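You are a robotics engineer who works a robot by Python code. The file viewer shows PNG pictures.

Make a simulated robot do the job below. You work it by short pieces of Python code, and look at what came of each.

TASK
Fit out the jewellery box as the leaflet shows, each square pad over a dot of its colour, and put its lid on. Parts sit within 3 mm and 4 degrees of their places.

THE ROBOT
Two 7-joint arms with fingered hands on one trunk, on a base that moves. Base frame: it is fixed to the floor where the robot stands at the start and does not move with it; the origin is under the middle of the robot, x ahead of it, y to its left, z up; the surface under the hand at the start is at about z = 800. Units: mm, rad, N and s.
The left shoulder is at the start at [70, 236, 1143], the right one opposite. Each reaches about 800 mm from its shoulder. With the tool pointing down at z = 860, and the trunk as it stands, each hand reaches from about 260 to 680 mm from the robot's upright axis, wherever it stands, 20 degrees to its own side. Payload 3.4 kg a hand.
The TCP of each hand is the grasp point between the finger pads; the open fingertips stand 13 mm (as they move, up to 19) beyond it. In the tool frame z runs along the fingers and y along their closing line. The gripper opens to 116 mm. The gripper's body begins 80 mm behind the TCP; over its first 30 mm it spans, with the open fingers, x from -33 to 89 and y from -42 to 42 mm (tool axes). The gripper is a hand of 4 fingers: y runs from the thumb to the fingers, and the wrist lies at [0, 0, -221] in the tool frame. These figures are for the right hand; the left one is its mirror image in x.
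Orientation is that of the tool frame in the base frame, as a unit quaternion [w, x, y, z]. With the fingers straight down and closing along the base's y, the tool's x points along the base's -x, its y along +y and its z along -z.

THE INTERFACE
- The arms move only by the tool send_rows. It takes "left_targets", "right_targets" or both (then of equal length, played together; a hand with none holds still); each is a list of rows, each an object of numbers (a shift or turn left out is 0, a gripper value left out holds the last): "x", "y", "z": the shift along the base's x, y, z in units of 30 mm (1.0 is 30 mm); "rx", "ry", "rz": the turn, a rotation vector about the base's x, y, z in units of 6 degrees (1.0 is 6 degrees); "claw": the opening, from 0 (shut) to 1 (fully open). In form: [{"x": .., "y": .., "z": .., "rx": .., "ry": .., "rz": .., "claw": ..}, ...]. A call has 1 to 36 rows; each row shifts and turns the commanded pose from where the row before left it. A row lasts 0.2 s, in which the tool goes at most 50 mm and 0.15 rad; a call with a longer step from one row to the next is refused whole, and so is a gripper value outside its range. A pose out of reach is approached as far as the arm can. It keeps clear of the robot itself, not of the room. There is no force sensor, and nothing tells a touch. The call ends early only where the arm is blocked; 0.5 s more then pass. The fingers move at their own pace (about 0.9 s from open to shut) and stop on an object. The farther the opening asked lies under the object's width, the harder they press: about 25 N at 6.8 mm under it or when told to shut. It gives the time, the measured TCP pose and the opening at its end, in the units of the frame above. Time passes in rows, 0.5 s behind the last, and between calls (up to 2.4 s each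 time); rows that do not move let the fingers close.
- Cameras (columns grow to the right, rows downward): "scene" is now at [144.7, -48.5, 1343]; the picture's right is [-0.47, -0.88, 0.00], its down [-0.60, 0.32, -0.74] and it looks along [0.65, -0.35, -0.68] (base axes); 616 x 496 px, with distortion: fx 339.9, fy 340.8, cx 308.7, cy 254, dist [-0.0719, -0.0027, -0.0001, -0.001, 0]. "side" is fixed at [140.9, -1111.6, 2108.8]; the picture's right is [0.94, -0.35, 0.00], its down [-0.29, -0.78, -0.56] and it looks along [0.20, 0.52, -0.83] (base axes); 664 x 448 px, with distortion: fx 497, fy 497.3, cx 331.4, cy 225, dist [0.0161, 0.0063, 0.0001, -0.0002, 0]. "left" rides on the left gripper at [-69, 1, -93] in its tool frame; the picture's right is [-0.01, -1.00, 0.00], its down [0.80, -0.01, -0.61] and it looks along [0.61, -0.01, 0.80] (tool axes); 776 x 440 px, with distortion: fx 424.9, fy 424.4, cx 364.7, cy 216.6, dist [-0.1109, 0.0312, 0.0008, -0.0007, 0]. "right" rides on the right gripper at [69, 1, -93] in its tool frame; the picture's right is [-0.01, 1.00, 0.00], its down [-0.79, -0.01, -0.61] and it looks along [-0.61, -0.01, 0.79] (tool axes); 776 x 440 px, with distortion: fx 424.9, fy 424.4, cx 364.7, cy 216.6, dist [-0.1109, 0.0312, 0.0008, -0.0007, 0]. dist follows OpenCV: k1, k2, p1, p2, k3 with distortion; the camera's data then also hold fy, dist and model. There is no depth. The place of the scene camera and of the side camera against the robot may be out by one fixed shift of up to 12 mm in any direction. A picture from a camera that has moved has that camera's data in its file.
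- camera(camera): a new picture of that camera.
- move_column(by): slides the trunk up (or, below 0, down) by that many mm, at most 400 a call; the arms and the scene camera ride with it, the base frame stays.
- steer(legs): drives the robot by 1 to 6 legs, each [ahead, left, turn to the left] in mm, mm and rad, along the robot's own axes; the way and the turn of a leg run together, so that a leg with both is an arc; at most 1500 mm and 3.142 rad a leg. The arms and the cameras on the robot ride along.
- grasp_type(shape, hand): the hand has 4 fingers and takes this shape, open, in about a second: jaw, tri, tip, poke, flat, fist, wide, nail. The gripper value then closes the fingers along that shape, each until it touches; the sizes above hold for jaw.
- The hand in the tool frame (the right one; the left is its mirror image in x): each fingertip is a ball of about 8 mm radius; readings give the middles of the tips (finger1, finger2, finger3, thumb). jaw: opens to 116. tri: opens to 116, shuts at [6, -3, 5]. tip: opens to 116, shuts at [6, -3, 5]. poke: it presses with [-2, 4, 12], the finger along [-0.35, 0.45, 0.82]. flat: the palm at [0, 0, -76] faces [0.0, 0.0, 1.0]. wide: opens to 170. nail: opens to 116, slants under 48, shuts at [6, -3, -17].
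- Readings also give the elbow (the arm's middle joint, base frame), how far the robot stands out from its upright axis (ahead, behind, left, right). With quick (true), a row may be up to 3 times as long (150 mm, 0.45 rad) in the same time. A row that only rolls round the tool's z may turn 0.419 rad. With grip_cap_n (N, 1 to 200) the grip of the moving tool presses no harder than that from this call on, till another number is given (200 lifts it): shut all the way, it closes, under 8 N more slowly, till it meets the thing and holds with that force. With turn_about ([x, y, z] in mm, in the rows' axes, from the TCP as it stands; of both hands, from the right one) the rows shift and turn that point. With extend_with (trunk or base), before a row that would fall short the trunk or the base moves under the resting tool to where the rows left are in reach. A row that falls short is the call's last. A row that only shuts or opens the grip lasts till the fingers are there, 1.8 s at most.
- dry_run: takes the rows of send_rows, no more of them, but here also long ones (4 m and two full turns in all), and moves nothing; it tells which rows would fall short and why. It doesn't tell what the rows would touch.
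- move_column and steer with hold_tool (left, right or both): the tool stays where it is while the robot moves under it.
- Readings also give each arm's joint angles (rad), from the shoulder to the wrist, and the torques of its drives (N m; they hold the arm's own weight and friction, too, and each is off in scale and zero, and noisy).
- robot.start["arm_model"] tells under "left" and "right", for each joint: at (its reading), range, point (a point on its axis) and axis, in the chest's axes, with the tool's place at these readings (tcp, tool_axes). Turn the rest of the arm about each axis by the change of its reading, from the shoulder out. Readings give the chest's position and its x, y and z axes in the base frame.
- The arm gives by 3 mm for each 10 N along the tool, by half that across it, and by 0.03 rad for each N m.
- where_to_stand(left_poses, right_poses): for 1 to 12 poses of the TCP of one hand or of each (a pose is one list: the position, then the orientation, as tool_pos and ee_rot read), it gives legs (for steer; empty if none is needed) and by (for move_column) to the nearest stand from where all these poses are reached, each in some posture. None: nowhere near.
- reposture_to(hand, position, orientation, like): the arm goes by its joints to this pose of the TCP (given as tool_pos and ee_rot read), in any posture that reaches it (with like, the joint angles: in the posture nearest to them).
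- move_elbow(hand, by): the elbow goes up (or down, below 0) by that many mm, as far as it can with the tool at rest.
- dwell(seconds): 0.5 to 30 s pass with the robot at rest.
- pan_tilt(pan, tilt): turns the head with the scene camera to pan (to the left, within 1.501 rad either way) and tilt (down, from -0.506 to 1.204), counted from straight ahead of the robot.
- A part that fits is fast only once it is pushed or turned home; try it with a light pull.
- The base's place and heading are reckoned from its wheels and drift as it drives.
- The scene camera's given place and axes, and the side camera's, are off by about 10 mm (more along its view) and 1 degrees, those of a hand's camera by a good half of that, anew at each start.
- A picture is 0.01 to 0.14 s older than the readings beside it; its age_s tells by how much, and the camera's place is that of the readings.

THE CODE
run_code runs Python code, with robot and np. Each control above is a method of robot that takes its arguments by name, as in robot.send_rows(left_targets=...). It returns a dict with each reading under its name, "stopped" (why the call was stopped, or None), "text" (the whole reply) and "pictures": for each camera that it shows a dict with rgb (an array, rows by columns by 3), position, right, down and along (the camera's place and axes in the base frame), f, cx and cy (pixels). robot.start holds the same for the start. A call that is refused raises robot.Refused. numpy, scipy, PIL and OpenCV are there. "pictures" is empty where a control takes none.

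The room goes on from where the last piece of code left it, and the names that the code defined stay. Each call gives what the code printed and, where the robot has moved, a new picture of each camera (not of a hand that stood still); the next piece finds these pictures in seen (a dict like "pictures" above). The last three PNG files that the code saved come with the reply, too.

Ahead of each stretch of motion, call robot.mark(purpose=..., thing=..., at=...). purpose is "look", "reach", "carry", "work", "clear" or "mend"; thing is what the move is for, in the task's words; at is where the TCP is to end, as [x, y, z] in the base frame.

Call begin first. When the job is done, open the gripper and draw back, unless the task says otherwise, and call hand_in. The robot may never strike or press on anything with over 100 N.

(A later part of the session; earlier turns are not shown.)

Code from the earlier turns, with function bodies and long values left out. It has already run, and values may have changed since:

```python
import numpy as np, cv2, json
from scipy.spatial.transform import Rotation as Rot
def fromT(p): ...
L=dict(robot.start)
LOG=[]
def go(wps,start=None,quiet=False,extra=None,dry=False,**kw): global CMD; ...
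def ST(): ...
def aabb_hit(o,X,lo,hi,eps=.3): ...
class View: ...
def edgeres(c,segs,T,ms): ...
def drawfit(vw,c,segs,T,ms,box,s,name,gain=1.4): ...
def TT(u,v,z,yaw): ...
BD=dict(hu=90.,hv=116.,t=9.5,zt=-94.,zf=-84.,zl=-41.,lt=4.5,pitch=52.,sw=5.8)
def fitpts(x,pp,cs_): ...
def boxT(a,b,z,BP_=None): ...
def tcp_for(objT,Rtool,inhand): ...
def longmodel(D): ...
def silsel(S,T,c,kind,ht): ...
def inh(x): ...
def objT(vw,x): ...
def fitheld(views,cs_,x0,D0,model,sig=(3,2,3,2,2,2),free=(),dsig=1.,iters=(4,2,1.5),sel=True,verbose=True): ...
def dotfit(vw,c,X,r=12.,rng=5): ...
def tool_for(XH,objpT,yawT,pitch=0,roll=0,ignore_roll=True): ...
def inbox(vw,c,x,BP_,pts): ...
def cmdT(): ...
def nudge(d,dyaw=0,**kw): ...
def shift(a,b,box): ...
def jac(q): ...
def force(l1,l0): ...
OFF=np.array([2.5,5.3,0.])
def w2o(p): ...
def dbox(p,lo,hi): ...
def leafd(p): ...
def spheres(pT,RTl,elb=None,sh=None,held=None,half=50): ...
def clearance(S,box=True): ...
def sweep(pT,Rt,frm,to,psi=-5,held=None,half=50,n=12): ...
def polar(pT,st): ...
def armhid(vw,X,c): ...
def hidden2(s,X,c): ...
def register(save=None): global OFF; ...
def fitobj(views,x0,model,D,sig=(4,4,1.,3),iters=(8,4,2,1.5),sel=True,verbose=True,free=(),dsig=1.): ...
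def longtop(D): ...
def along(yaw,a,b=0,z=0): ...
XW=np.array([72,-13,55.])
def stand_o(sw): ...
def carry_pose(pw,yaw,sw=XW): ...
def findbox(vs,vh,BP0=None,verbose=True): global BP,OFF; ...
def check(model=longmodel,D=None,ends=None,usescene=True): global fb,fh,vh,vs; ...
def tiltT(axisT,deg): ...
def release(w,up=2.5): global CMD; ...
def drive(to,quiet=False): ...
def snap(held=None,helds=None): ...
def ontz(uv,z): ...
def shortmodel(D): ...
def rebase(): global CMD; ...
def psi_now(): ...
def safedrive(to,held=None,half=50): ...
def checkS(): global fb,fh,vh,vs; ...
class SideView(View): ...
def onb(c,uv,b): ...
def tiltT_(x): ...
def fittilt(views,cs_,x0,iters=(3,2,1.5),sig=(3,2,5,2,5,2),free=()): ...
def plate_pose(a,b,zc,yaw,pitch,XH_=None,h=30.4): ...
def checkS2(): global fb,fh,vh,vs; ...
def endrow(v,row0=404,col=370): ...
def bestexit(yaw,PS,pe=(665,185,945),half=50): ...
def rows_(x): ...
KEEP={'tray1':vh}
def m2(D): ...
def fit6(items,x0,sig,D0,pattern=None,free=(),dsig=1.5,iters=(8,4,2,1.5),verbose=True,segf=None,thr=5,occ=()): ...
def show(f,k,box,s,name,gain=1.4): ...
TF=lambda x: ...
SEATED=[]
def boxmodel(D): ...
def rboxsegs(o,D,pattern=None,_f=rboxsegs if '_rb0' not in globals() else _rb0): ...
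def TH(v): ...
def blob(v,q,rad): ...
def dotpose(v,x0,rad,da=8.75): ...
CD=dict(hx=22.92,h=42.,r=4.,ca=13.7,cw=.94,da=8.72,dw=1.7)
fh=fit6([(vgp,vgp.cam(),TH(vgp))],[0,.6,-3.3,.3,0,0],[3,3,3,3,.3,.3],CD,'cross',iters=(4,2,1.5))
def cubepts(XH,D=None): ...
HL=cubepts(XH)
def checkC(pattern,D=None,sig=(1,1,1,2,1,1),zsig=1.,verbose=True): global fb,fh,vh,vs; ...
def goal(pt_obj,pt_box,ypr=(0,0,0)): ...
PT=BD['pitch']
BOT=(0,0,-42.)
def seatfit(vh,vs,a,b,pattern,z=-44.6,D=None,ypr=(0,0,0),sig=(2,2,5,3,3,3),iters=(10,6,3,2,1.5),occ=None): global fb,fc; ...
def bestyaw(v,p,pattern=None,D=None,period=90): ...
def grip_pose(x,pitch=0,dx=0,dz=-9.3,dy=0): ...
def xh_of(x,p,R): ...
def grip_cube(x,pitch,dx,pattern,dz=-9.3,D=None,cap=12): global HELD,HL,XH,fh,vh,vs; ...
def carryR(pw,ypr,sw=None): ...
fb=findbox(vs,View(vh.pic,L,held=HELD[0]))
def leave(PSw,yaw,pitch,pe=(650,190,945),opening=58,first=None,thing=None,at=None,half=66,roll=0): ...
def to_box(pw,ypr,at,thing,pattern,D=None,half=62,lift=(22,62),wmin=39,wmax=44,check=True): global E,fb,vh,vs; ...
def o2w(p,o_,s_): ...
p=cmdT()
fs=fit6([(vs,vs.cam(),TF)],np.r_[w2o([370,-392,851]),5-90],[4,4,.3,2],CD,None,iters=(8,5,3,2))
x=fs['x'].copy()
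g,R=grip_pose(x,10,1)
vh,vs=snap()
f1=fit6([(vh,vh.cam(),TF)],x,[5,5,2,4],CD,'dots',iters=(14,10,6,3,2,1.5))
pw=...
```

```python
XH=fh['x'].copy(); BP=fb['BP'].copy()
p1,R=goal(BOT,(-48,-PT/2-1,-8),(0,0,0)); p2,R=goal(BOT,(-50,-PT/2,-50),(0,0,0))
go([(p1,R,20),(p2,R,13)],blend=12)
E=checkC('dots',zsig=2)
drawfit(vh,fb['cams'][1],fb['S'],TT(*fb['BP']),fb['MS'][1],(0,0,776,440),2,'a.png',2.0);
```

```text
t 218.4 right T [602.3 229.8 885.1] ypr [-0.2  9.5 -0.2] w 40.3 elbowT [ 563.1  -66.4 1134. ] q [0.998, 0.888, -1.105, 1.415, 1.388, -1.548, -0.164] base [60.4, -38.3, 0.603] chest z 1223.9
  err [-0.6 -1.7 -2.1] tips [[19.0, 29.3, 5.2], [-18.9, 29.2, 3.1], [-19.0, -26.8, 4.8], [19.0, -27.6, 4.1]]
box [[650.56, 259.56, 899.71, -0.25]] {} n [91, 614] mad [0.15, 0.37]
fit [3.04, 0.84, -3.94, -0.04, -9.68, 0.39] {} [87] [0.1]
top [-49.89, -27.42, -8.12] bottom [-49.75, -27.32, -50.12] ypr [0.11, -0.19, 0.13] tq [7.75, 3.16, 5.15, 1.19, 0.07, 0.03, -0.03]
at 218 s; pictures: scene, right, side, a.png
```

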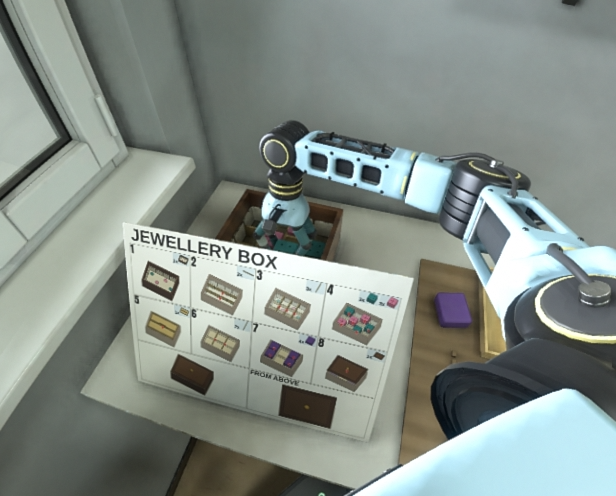

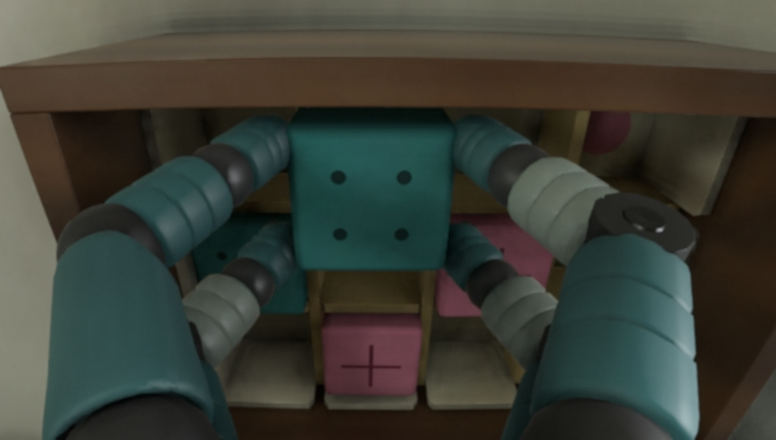

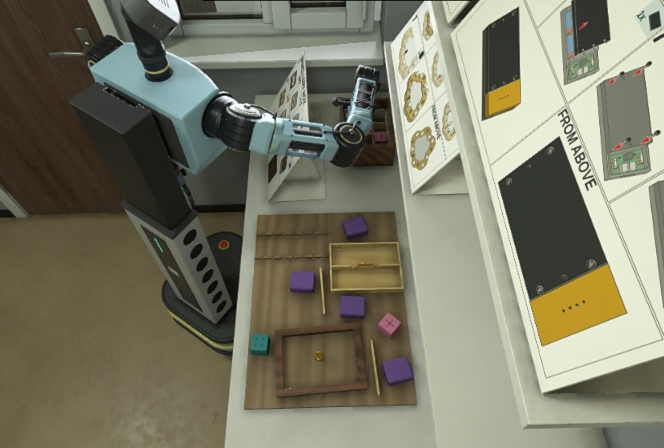

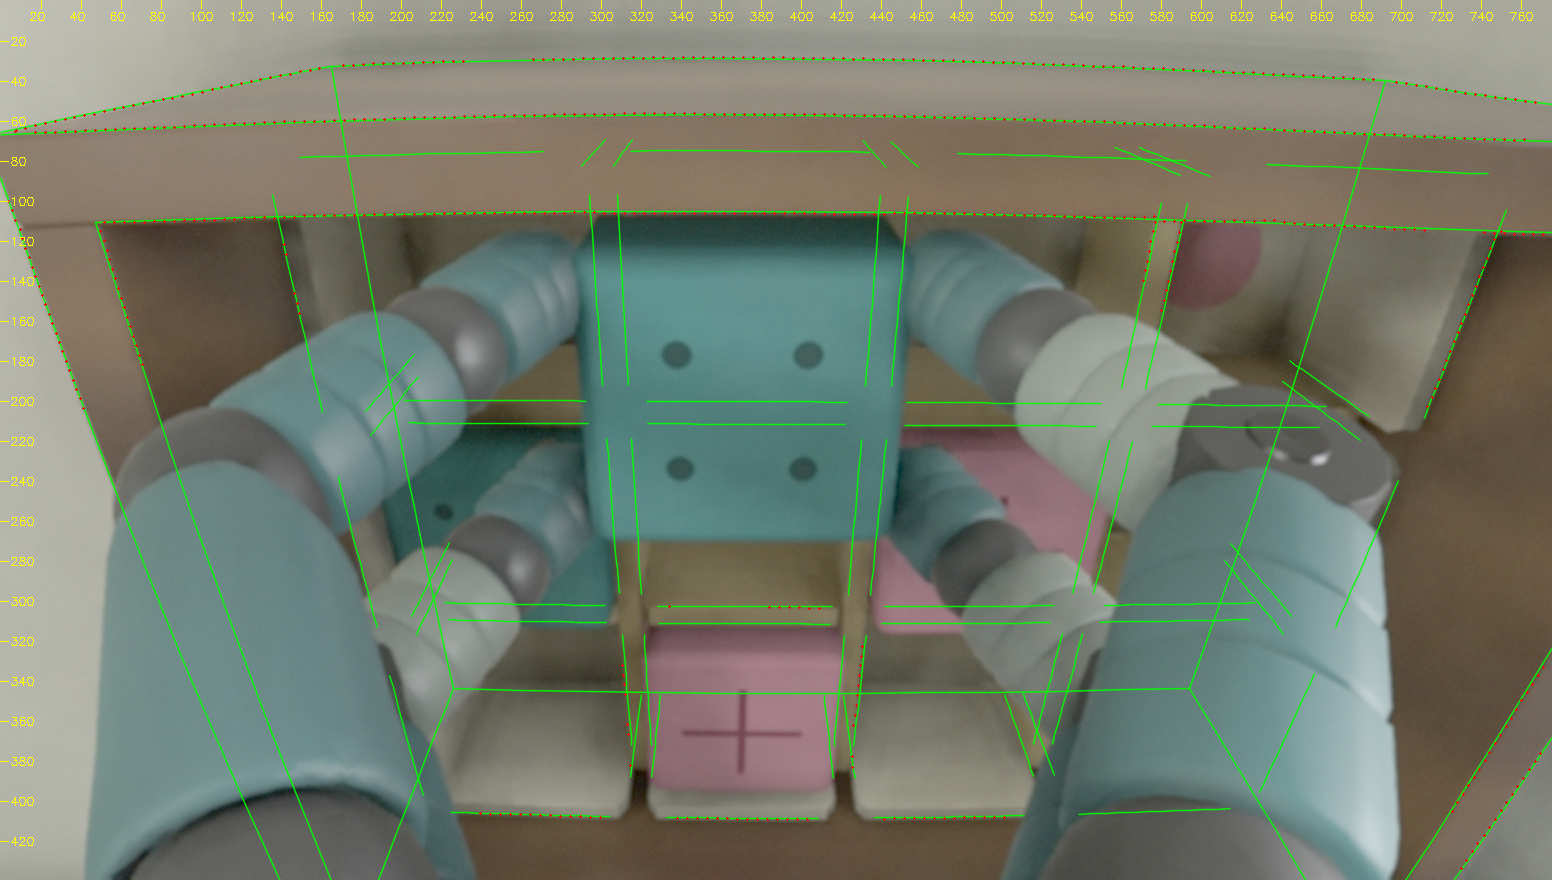

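```python
BP=fb['BP'].copy()
p1,R=goal(BOT,(-PT+.1,-PT/2,-52),(0,0,0)); p2,R=goal(BOT,(-PT+.1,-PT/2,-67.8),(0,0,0))
go([(p1,R,5),(p2,R,7)],blend=1)
E=checkC('dots',zsig=2,sig=(.2,1,.2,2,.2,1)); print(force(LOG[-1],LOG[-2]))
```

```text
t 219.8 right T [600.6 231.1 868.5] ypr [-0.1  9.9 -0.5] w 40.3 elbowT [ 563.4  -58.6 1123.7] q [0.976, 0.862, -1.114, 1.375, 1.377, -1.52, -0.18] base [60.4, -38.3, 0.603] chest z 1223.9
  err [-0.1 -1.7 -1. ] tips [[19.0, 29.3, 5.2], [-18.9, 29.2, 3.1], [-19.0, -26.8, 4.8], [19.0, -27.6, 4.1]]
box [[650.53, 258.92, 899.64, -0.17]] {} n [84, 537] mad [0.1, 0.37]
fit [3.07, 0.79, -3.91, -0.14, -9.67, 0.34] {} [81] [0.14]
top [-52.08, -25.41, -25.73] bottom [-52.31, -25.53, -67.73] ypr [-0.01, 0.3, -0.15] tq [7.78, 2.51, 5.0, 1.38, 0.07, 0.02, 0.0]
(array([ 0.4, -1.7,  0.3]), [0.4, 0.08, -0.04])
at 220 s; pictures: scene, right, side
```

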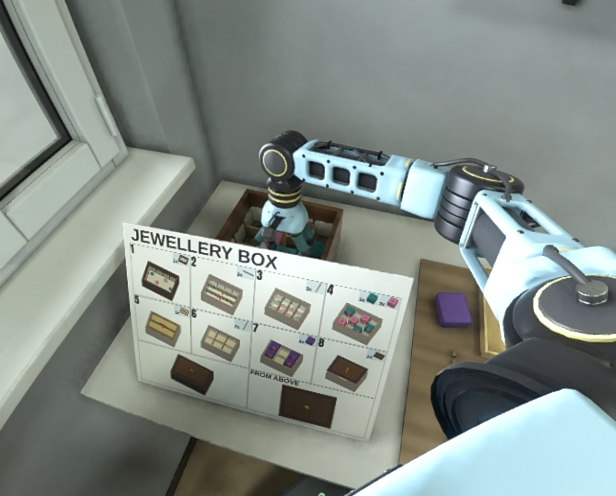

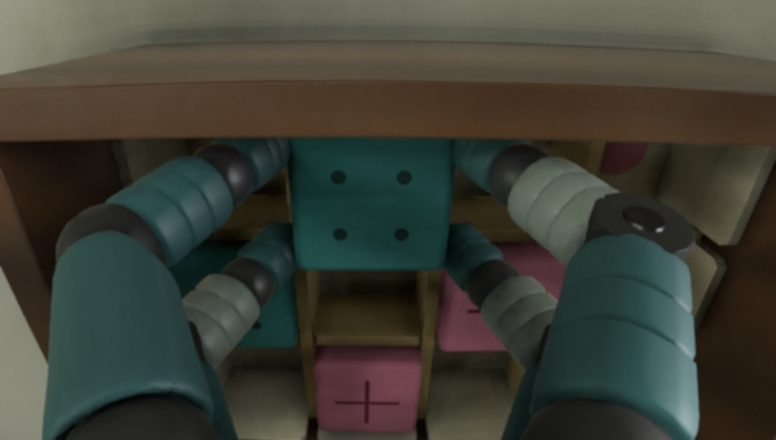

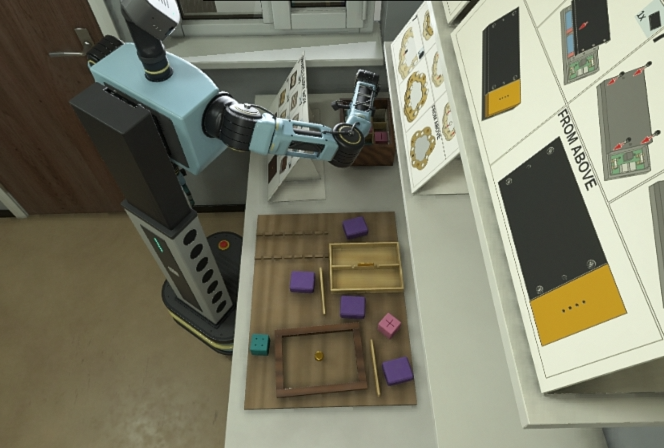

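```python
p=cmdT(); robot.mark(purpose='clear',thing='teal square pad',at=[float(q) for q in fromT(p+[10,0,80])])
release(51,0)
vh,vs=snap(); SEATED.append((-PT,-PT/2)); print(L['right_fingertips'],L['right_joint torques'])
fc=seatfit(vh,vs,-PT,-PT/2,'dots',z=-45.4,sig=(2,2,5,3,1,1)); show(fc,0,(200,40,560,340),3,'a.png',1.8)
print(psi_now())
```

```text
width 50.7
[[18.8, 33.5, 4.9], [-19.2, 33.2, 3.8], [-19.0, -33.5, 5.2], [19.4, -33.4, 5.3]] [7.79, 3.24, 5.05, 1.75, 0.1, 0.01, -0.02]
box [[650.3, 258.76, 900.31, -0.15]] {} n [84, 535] mad [0.12, 0.31]
fit [-51.07, -26.06, -45.37, -0.08, -0.08, 0.09] {} [83] [0.11]
-14.999999999999998
at 221 s; pictures: scene, right, side, a.png
```

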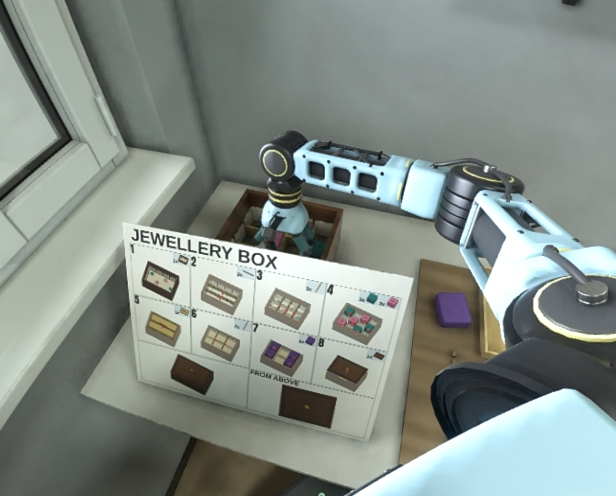

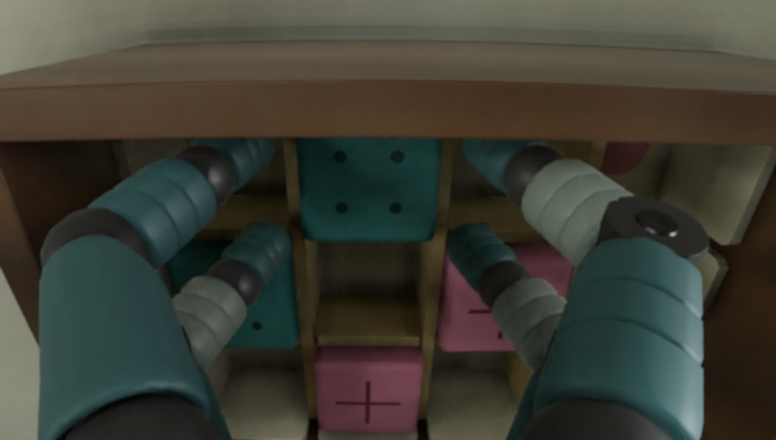

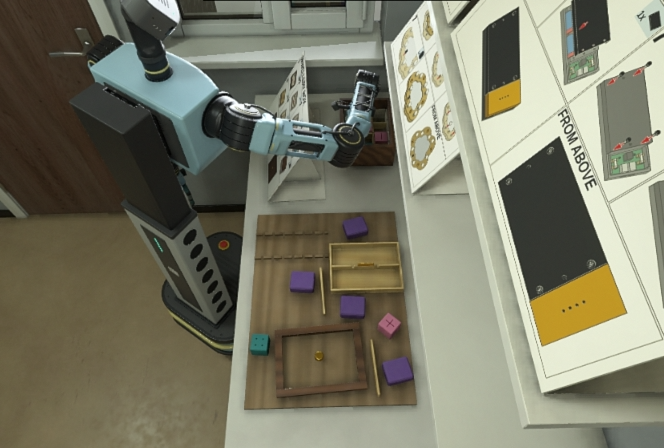

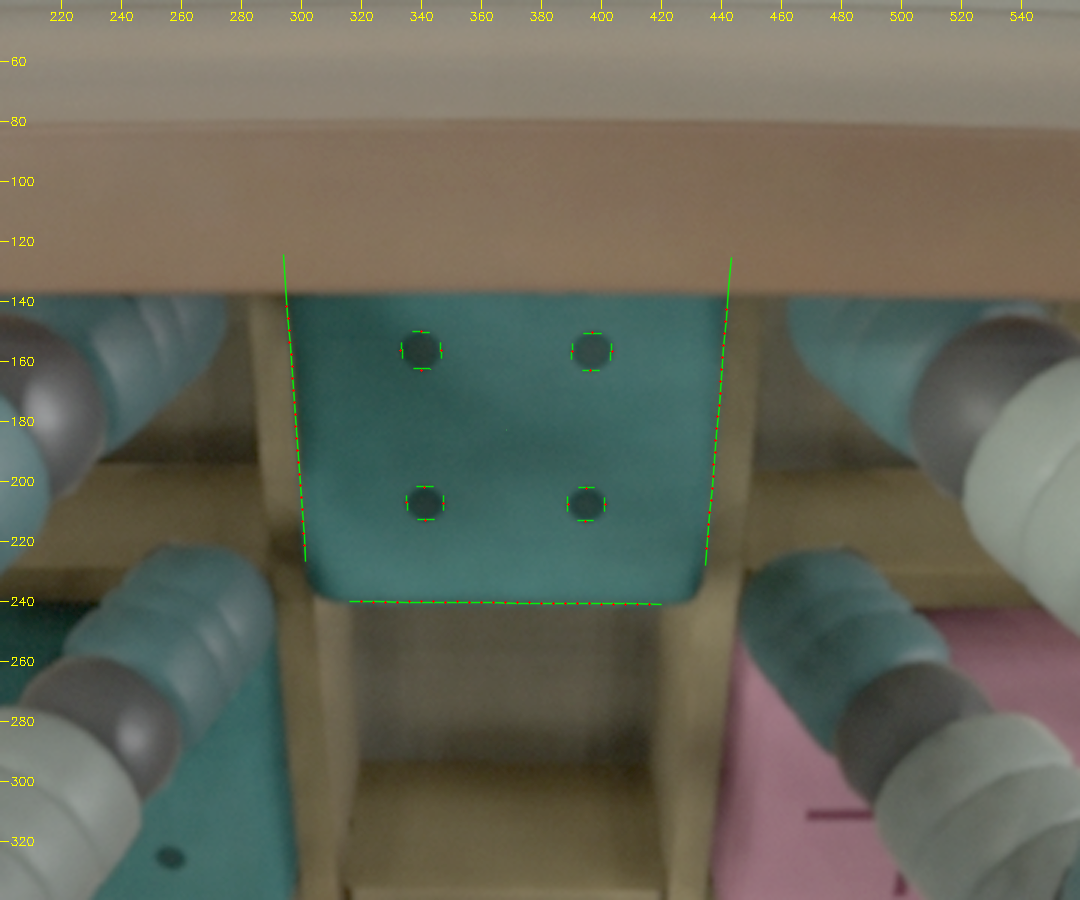

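```python
import math
def sim2d(phi,ell,mu,balls=(),W=45.8,H=42.,r=4.,gap=.4,C=47.2,zdiv=-56.4,zl=-42.1,zf=-87.2,lt=3.94,T=.35,dt=4e-5,k=4e4,press=None):
    # x: toward the wall, divider face at 0, liner at C. angle th_>0: top leans away from the wall
    a=math.radians(phi); ca,sa=math.cos(a),math.sin(a); px,pz=W/2,H/2-ell
    x=gap+px*ca-pz*sa; z=zdiv+px*sa+pz*ca; vx=vz=w=0.; I=(W*W+H*H)/12; g=9810.
    B=[(x+bx*ca-(H/2-bd)*sa,z+bx*sa+(H/2-bd)*ca,8.2) for bx,bd in balls]
    pts=[(0,zdiv,0.),(-5,zdiv,0.),(C,zl,0.)]+B; cd=2*math.sqrt(k)*.8; hx,hz=W/2-r,H/2-r
    for it in range(int(T/dt)):
        ca,sa=math.cos(a),math.sin(a); Fx,Fz,M=0,-g,0; cs=[]
        for qx,qz,qr in pts:
            dx,dz=qx-x,qz-z; lx,lz=dx*ca+dz*sa,-dx*sa+dz*ca
            ex,ez=lx-max(-hx,min(hx,lx)),lz-max(-hz,min(hz,lz)); d=math.hypot(ex,ez)
            if 1e-9<d<r+qr:
                nx,nz=-(ex*ca-ez*sa)/d,-(ex*sa+ez*ca)/d; cs.append((dx+nx*qr,dz+nz*qr,nx,nz,r+qr-d))
        for sx in(1,-1):
            for sz in(1,-1):
                cx,cz=sx*hx*ca-sz*hz*sa,sx*hx*sa+sz*hz*ca; X,Z=x+cx,z+cz
                if Z<zl and X+r>C: cs.append((cx+r,cz,-1,0,X+r-C))
                if X+r>C+lt: cs.append((cx+r,cz,-1,0,X+r-C-lt))
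                if Z<zdiv and 0<X<r: cs.append((cx-r,cz,1,0,r-X))
                if Z-r<zf: cs.append((cx,cz-r,0,1,zf-Z+r))
        for rx,rz,nx,nz,pen in cs:
            ux,uz=vx-w*rz,vz+w*rx; un=ux*nx+uz*nz; ut=-ux*nz+uz*nx
            N=max(k*pen-cd*un,0); Ft=-max(-mu*N,min(mu*N,ut*3000))
            fx,fz=N*nx-Ft*nz,N*nz+Ft*nx; Fx+=fx; Fz+=fz; M+=rx*fz-rz*fx
        vx+=Fx*dt; vz+=Fz*dt; w+=M/I*dt; x+=vx*dt; z+=vz*dt; a+=w*dt
    return round(math.degrees(a),1),round(z+H/2,1)
for phi,ell,op in[(23,6,50),(22,4.5,50),(25,6,53),(25,10,50),(28,8,56)]:
    bx=op/2+8.2
    print(phi,ell,op,'ball s',round(51.1-.4+(33-ell)*math.sin(math.radians(phi))-(22.9+bx)*math.cos(math.radians(phi)),1),[sim2d(phi,ell,mu,[(bx,5.5),(bx,9),(-bx,5.5),(-bx,9)]) for mu in(.3,.5,.7,.9,1.1)])
```

```text
23 6 50 ball s 9.6 [(26.4, -24.2), (23.3, -24.4), (17.3, -25.5), (-0.0, -45.3), (11.4, -27.3)]
22 4.5 50 ball s 9.4 [(26.5, -24.3), (23.6, -24.4), (18.3, -25.4), (0.0, -45.3), (13.0, -26.7)]
25 6 53 ball s 9.9 [(29.7, -23.7), (25.8, -23.9), (19.0, -25.0), (-0.0, -45.3), (0.8, -45.1)]
25 10 50 ball s 9.6 [(24.9, -24.2), (21.8, -24.4), (-0.0, -45.3), (0.0, -45.3), (0.0, -45.3)]
28 8 56 ball s 10.3 [(31.7, -23.3), (26.9, -23.6), (17.5, -25.3), (0.0, -45.3), (-0.0, -45.3)]
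at 221 s; pictures: none, as the robot has not moved
```

```python
for phi,ell,op in[(22,8,48),(23,10,48),(24,11,48),(25,12,48),(26,13,48),(26,12,50),(27,13,50),(27,14,49),(24,12,47)]:
    bx=op/2+8.2
    print(phi,ell,op,'ball s',round(51.1-.4+(33-ell)*math.sin(math.radians(phi))-(22.9+bx)*math.cos(math.radians(phi)),1),'edge gap',round(47.2-.4-((ell-4)*math.sin(math.radians(phi))+41.8*math.cos(math.radians(phi))+4),1),[sim2d(phi,ell,mu,[(bx,5.5),(bx,9),(-bx,5.5),(-bx,9)]) for mu in(.4,.5,.6,.7,.85,1.)])
```

```text
22 8 48 ball s 9.0 edge gap 2.5 [(21.3, -24.9), (19.9, -25.0), (17.5, -25.5), (0.0, -45.3), (15.1, -25.9), (15.5, -25.5)]
23 10 48 ball s 9.0 edge gap 2.0 [(20.9, -24.8), (19.5, -24.9), (16.8, -25.5), (0.0, -45.3), (16.6, -25.1), (15.2, -25.4)]
24 11 48 ball s 9.3 edge gap 1.8 [(21.6, -24.5), (20.0, -24.7), (17.2, -25.3), (-0.0, -45.3), (17.6, -24.7), (16.5, -24.8)]
25 12 48 ball s 9.6 edge gap 1.5 [(22.3, -24.3), (20.7, -24.4), (17.8, -25.0), (16.7, -25.1), (19.1, -24.2), (18.6, -24.1)]
26 13 48 ball s 9.9 edge gap 1.3 [(23.0, -24.0), (21.5, -24.1), (18.7, -24.6), (19.1, -24.3), (20.6, -23.7), (20.4, -23.6)]
26 12 50 ball s 9.5 edge gap 1.7 [(23.5, -24.0), (21.7, -24.2), (18.5, -24.8), (0.0, -45.3), (0.0, -45.3), (-0.0, -45.3)]
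27 13 50 ball s 9.8 edge gap 1.5 [(24.1, -23.8), (22.3, -24.0), (19.2, -24.5), (0.0, -45.3), (-0.0, -45.3), (-0.0, -45.3)]
27 14 49 ball s 9.8 edge gap 1.0 [(23.9, -23.7), (22.5, -23.8), (20.1, -24.2), (-0.0, -45.3), (17.7, -24.4), (18.8, -23.9)]
24 12 47 ball s 9.4 edge gap 1.4 [(21.0, -24.6), (19.6, -24.7), (17.3, -25.1), (20.1, -24.2), (20.7, -23.7), (20.5, -23.6)]
at 221 s; pictures: none, as the robot has not moved
```

```python
BP=fb['BP'].copy(); p=cmdT()
vs=leave([-125,-160,0],-94,-5,pe=(645,190,945),thing='teal square pad',at=[329,-509,848],first=[(p+[1,0,18],None,14),(p+[8,0,56],None,32)])
vh,vs=snap(); KEEP['lid3']=vh; KEEP['lid3_s']=vs; KEEP['lid3_off']=(OFF.copy(),ST().copy()); print(psi_now())
fs=fit6([(vs,vs.cam(),TF)],np.r_[w2o([330,-509,851]),-4-90],[4,4,.3,2],CD,None,iters=(8,5,3,2))
print(w2o([330,-509,851]))
```

```text
plan {'leaf': 92, 'wall': 139, 'shelf': 68, 'box': 30, 'lowshelf': 40, 'sill': 118} [ 376.1 -497.6  945. ] (403, -16)
t 223.5 right T [645.8 186.  943.4] ypr [-39.6  -5.1  -0.4] w 57.1 elbowT [ 571.4 -100.5 1157.1] q [1.056, 1.038, -1.077, 1.621, 1.248, -1.676, 0.586] base [60.4, -38.3, 0.603] chest z 1224.7
  err [ 0.8 -4.  -1.6] tips [[19.6, 37.3, 4.5], [-19.4, 36.7, 3.5], [-19.1, -36.8, 4.9], [18.7, -37.1, 5.4]]
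sweep {'leaf': 92, 'wall': 139, 'shelf': 68, 'box': 30, 'lowshelf': 40, 'sill': 118}
t 226.7 right T [ 381.6 -491.3  943.1] ypr [-93.1  -5.1  -0.3] w 57.1 elbowT [ 106.4 -601.3 1156.6] q [1.056, 1.04, -1.077, 1.621, 1.248, -1.676, 0.588] base [-169.4, -96.6, -0.33] chest z 1225.1
stand [-125.1 -149.6    1.5]
  err [-0.3 -1.7 -1.9]
OFF [-3.28, -0.68, 1.01, 1.42] 286 mad 0.19
-12.000000000000002
fit [334.02, -502.01, 851.0, -93.98] {} [26] [0.07]
[ 333.  -501.6  851. ]
at 227 s; pictures: scene, right, left, side
```

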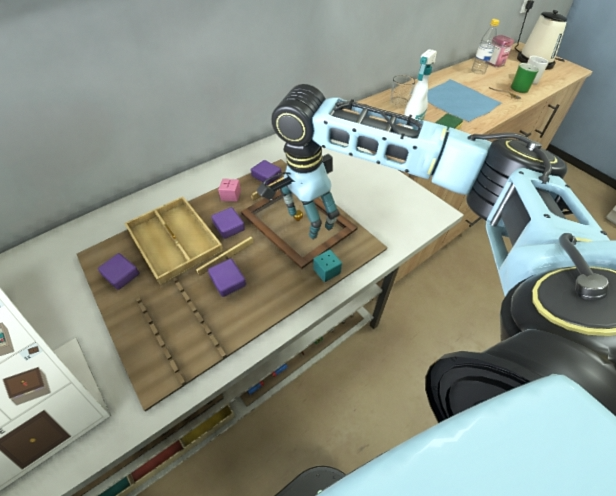

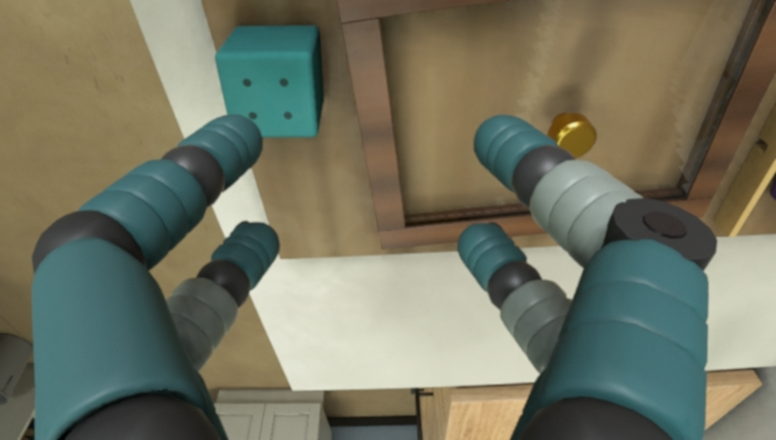

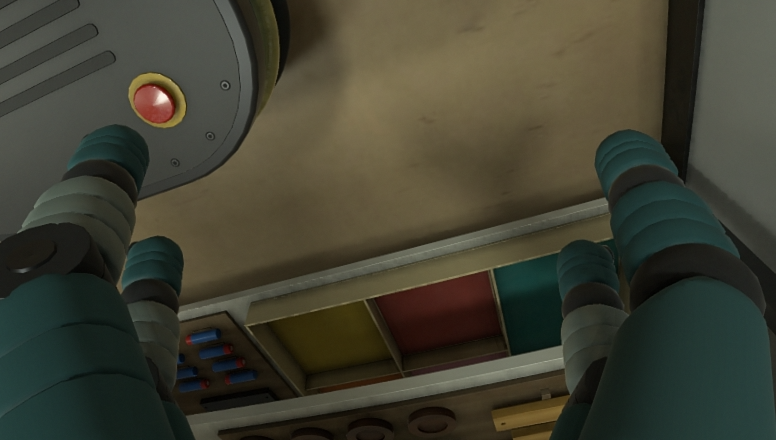

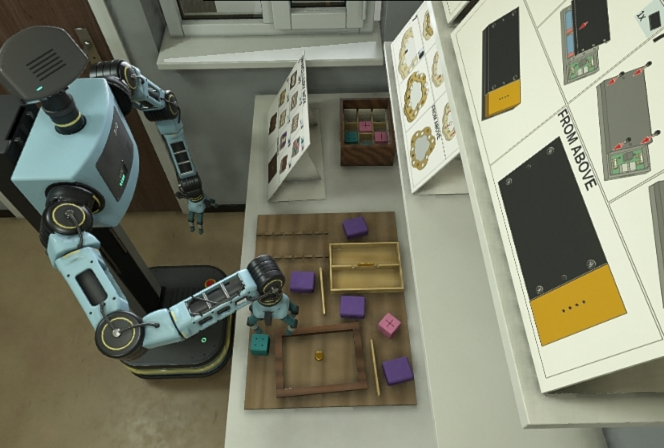

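```python
f1=fit6([(vh,vh.cam(),TF)],np.r_[fs['x'][:2],852,fs['x'][3]],[5,5,1,4],CD,'dots',iters=(14,10,6,3,2,1.5))
x=f1['x'].copy()
g,R=grip_pose(x,-5,-1.5,-7.0)
go([(g+[4,0,50],R,40),(g+[0,0,25],R,22)],blend=25)
vh,vs=snap(); KEEP['t3pre']=vh
f1=fit6([(vh,vh.cam(),TF)],x,[5,5,2,4],CD,'dots',iters=(14,10,6,3,2,1.5))
show(f1,0,(220,20,520,300),3,'a.png')
```

```text
fit [332.17, -502.22, 850.36, -93.66] {} [61] [0.15]
t 228.1 right T [ 333.9 -501.3  871.3] ypr [-93.7  -5.2  -0.4] w 57.1 elbowT [  66.7 -620.8 1147.2] q [0.86, 1.168, -1.117, 1.763, 1.203, -1.475, 0.656] base [-169.4, -96.6, -0.33] chest z 1225.1
  err [ 1.6 -1.  -1.8] tips [[19.6, 37.3, 4.5], [-19.4, 36.7, 3.5], [-19.1, -36.8, 4.9], [18.7, -37.1, 5.4]]
fit [331.25, -501.18, 850.58, -93.74] {} [118] [0.11]
at 228 s; pictures: scene, right, side, a.png
```

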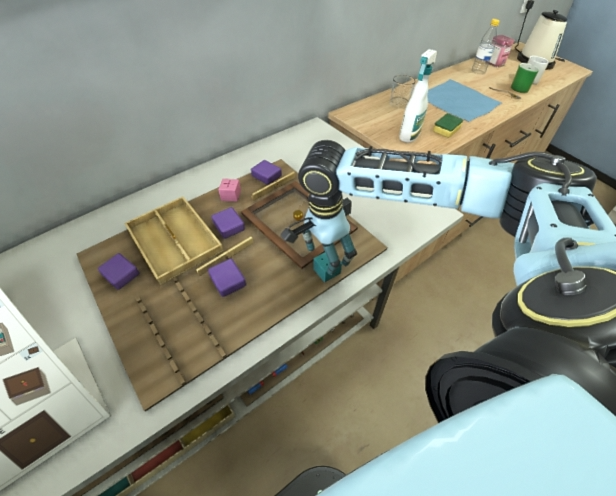

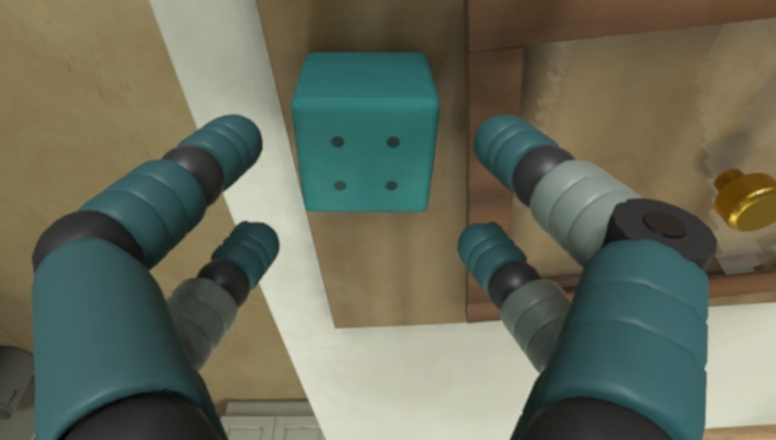

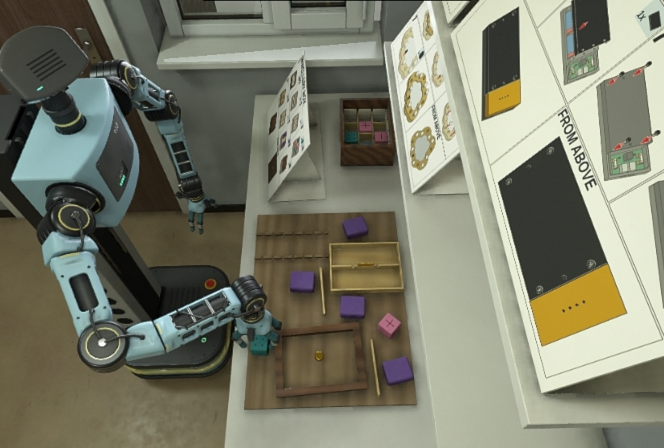

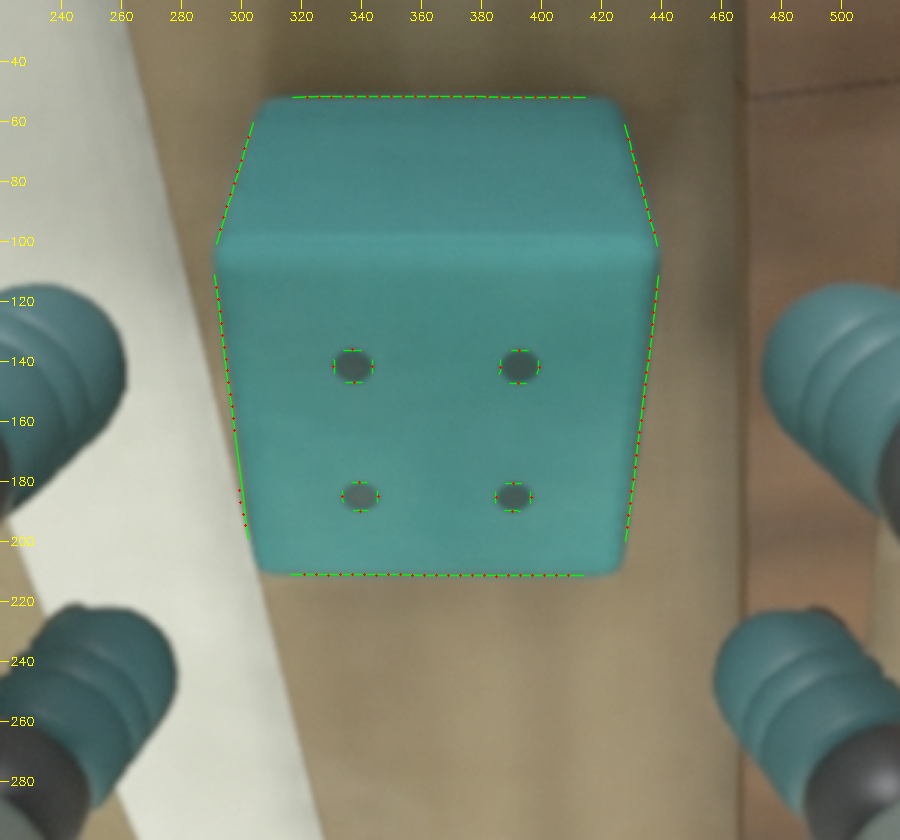

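```python
grip_cube(f1['x'],-5,-1.5,'dots',dz=-7.0)
PHI=25.5
ypr=Rot.from_euler('ZXY',[-.7,PHI,-5],degrees=True).as_euler('ZYX',degrees=True); print(ypr)
to_box((692,285,960),tuple(ypr),[702,310,881],'teal square pad','dots')
drawfit(vh,fb['cams'][1],fb['S'],TT(*fb['BP']),fb['MS'][1],(0,0,776,440),2,'a.png',2.0);
```

```text
t 230.5 right T [ 332.  -498.9  847.6] ypr [-93.6  -5.3  -0.3] w 40.3 elbowT [  69.5 -620.1 1138.7] q [0.824, 1.14, -1.136, 1.73, 1.168, -1.424, 0.66] base [-169.4, -96.6, -0.33] chest z 1225.1
  err [ 1.   0.4 -0.8] tips [[18.9, 29.3, 5.5], [-19.6, 29.3, 3.8], [-18.5, -27.7, 4.3], [19.0, -28.4, 4.6]]
expected [-2.1, 0.4, -2.04, 0.0, 5.0, 0.0]
fit [-3.32, 0.51, -2.2, -0.22, 5.09, 0.08] {} [102] [0.13]
[-2.9 -4.5 25.6]
[ 483.2 -470.8  960. ] {'leaf': 96, 'wall': 96, 'shelf': 66, 'box': 15, 'lowshelf': 38, 'sill': 108} (542, -11)
t 233.3 right T [ 483.4 -471.2  959.5] ypr [-56.4  -4.6  25.2] w 40.5 elbowT [ 106.  -602.1 1151.2] q [0.993, 1.033, -0.984, 1.499, 1.29, -1.175, -0.206] base [-169.4, -96.6, -0.33] chest z 1227.2
  err [ 0.2 -0.4 -0.5] tips [[18.9, 29.3, 5.5], [-19.6, 29.3, 3.8], [-18.5, -27.7, 4.3], [19.0, -28.4, 4.6]]
sweep {'leaf': 81, 'wall': 96, 'shelf': 73, 'box': 15, 'lowshelf': 38, 'sill': 108}
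t 236.2 right T [691.4 290.  959.9] ypr [-2.3 -4.6 25.5] w 40.5 elbowT [ 578.1  -95.4 1155.4] q [0.99, 1.038, -0.984, 1.506, 1.29, -1.173, -0.202] base [71.6, -40.4, 0.618] chest z 1227.9
stand [ 81.2 -12.9  55.8]
  err [-5.5 -3.8 -0.1]
box [[644.44, 262.61, 898.18, 0.24]] {} n [123, 172] mad [0.16, 0.23]
box [[644.46, 262.63, 898.42, 0.24]] {} n [122, 170] mad [0.16, 0.22]
fit [-3.56, 0.61, -2.1, 0.03, 4.99, 0.03] {} [107] [0.13]
top [50.39, 26.65, 64.01] bottom [50.59, 44.62, 26.05] ypr [-0.43, -0.09, 25.33] tq [8.06, 3.13, 5.54, 1.25, 0.0, 0.38, -0.02]
at 236 s; pictures: scene, right, left, side, a.png
```

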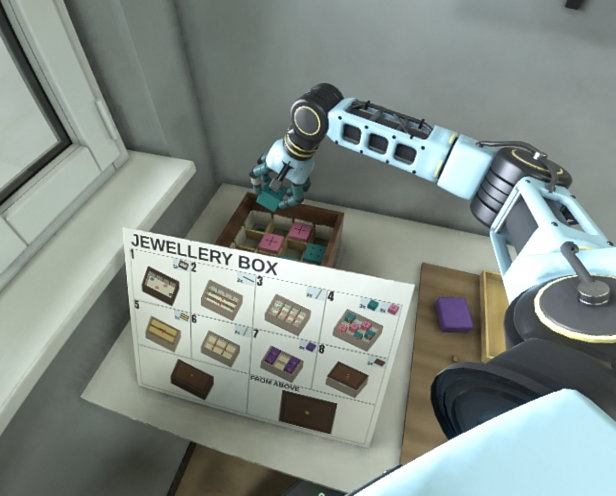

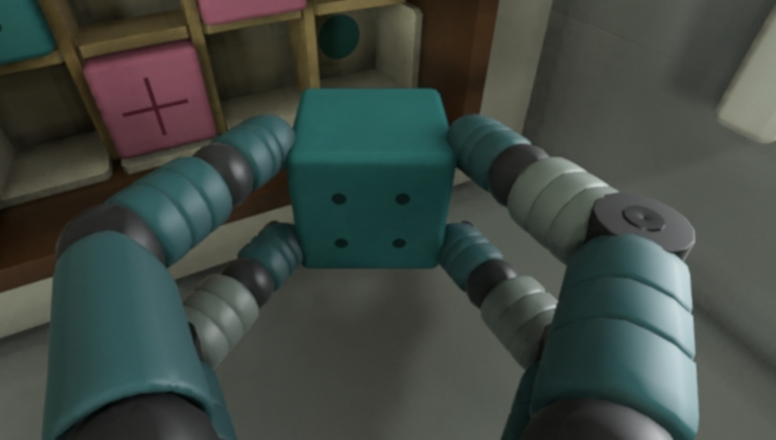

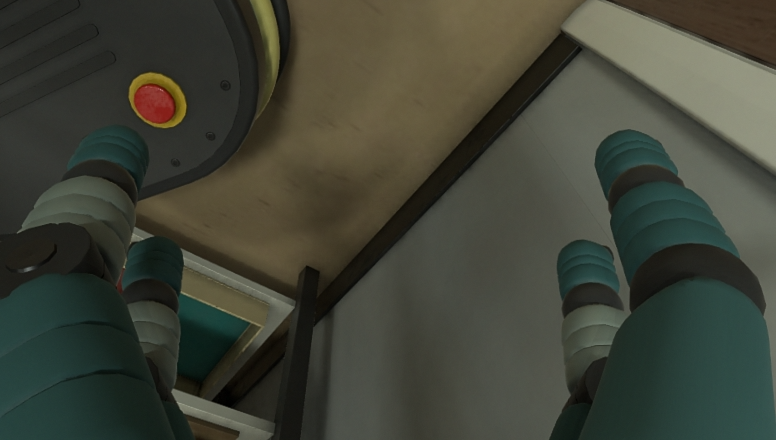

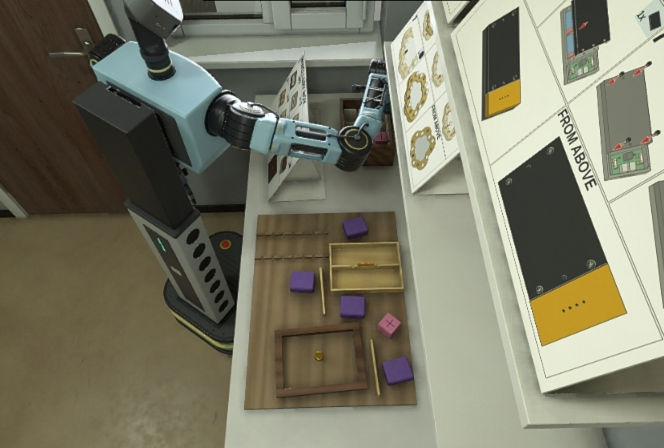

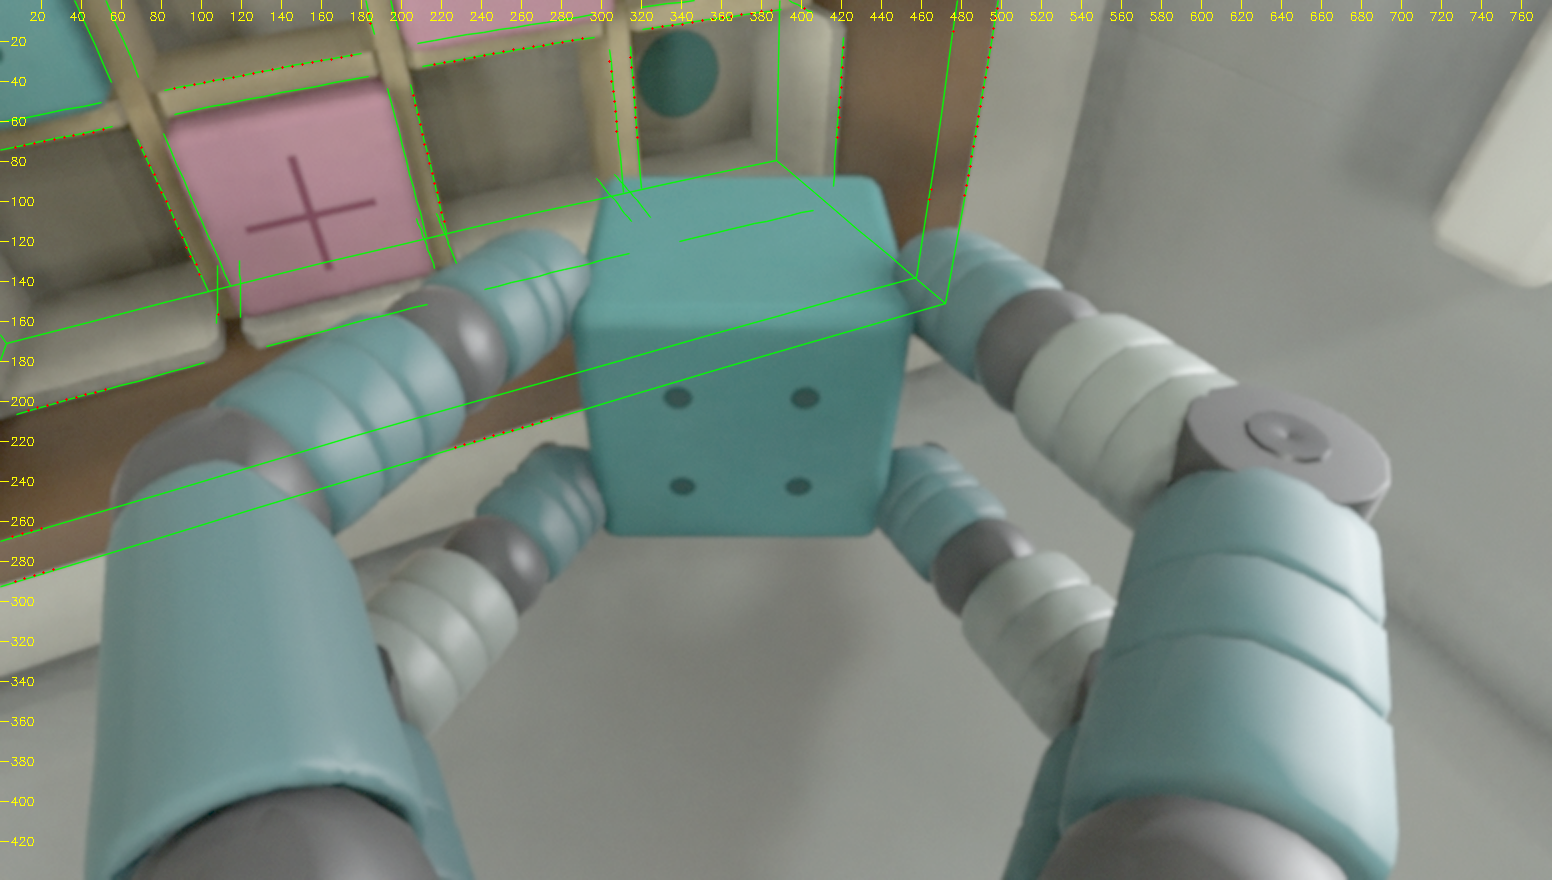

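```python
XH=fh['x'].copy(); BP=fb['BP'].copy()
def Q(ell): return (0,-CD['hx'],-42+ell)
DF=PT+BD['dt']; ZD=BD['zd']
p1,R=goal(Q(-40),(48.5,DF+.4,ZD),(0,0,PHI)); p2,R=goal(Q(-6),(50.2,DF+.4,ZD),(0,0,PHI)); print(p1,p2)
go([(p1,R,20),(p2,R,12)],blend=12)
def report():
    Ro,to=objT(vh,fh['x']); Rb,tb=TT(*fb['BP']); f=lambda q:(Rb.T@(Ro@np.array(q,float)+to-tb)).round(1).tolist()
    print('low edge centre',f((0,-CD['hx']+4,-38)),'high edge centre',f((0,CD['hx']-4,-38)),'Q11',f(Q(11)))
    print('tips',[(Rb.T@(vh.p+vh.R@np.array(t)-tb)).round(1).tolist() for t in L['right_fingertips']])
E=checkC('dots',zsig=2); report()
drawfit(vh,fb['cams'][1],fb['S'],TT(*fb['BP']),fb['MS'][1],(0,0,776,440),2,'a.png',2.0);
```

```text
[689.4 303.8 923.5] [691.1 318.4 892.8]
t 238.1 right T [691.3 319.6 891.7] ypr [-1.8 -4.4 25.2] w 40.5 elbowT [ 564.4  -62.5 1123.9] q [0.935, 0.881, -1.023, 1.306, 1.225, -1.051, -0.267] base [71.5, -40.4, 0.618] chest z 1226.8
  err [ 0.3  1.2 -1.1] tips [[18.9, 29.3, 5.5], [-19.6, 29.3, 3.8], [-18.2, -28.2, 4.3], [19.0, -28.4, 4.6]]
box [[644.47, 261.93, 900.16, 0.41]] {} n [110, 237] mad [0.13, 0.34]
fit [-3.68, 0.68, -2.22, -0.14, 4.91, -0.05] {} [107] [0.1]
top [50.47, 55.71, -4.8] bottom [50.51, 73.52, -42.83] ypr [-0.27, 0.07, 25.09] tq [8.53, 2.95, 5.29, 1.51, 0.02, 0.4, -0.03]
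low edge centre [50.4, 54.7, -47.2] high edge centre [50.6, 89.0, -31.2] Q11 [50.4, 48.1, -42.6]
tips [[28.7, 85.8, -1.4], [66.9, 83.6, 3.2], [65.4, 31.8, -21.8], [28.4, 33.2, -25.1]]
at 238 s; pictures: scene, right, side, a.png
```

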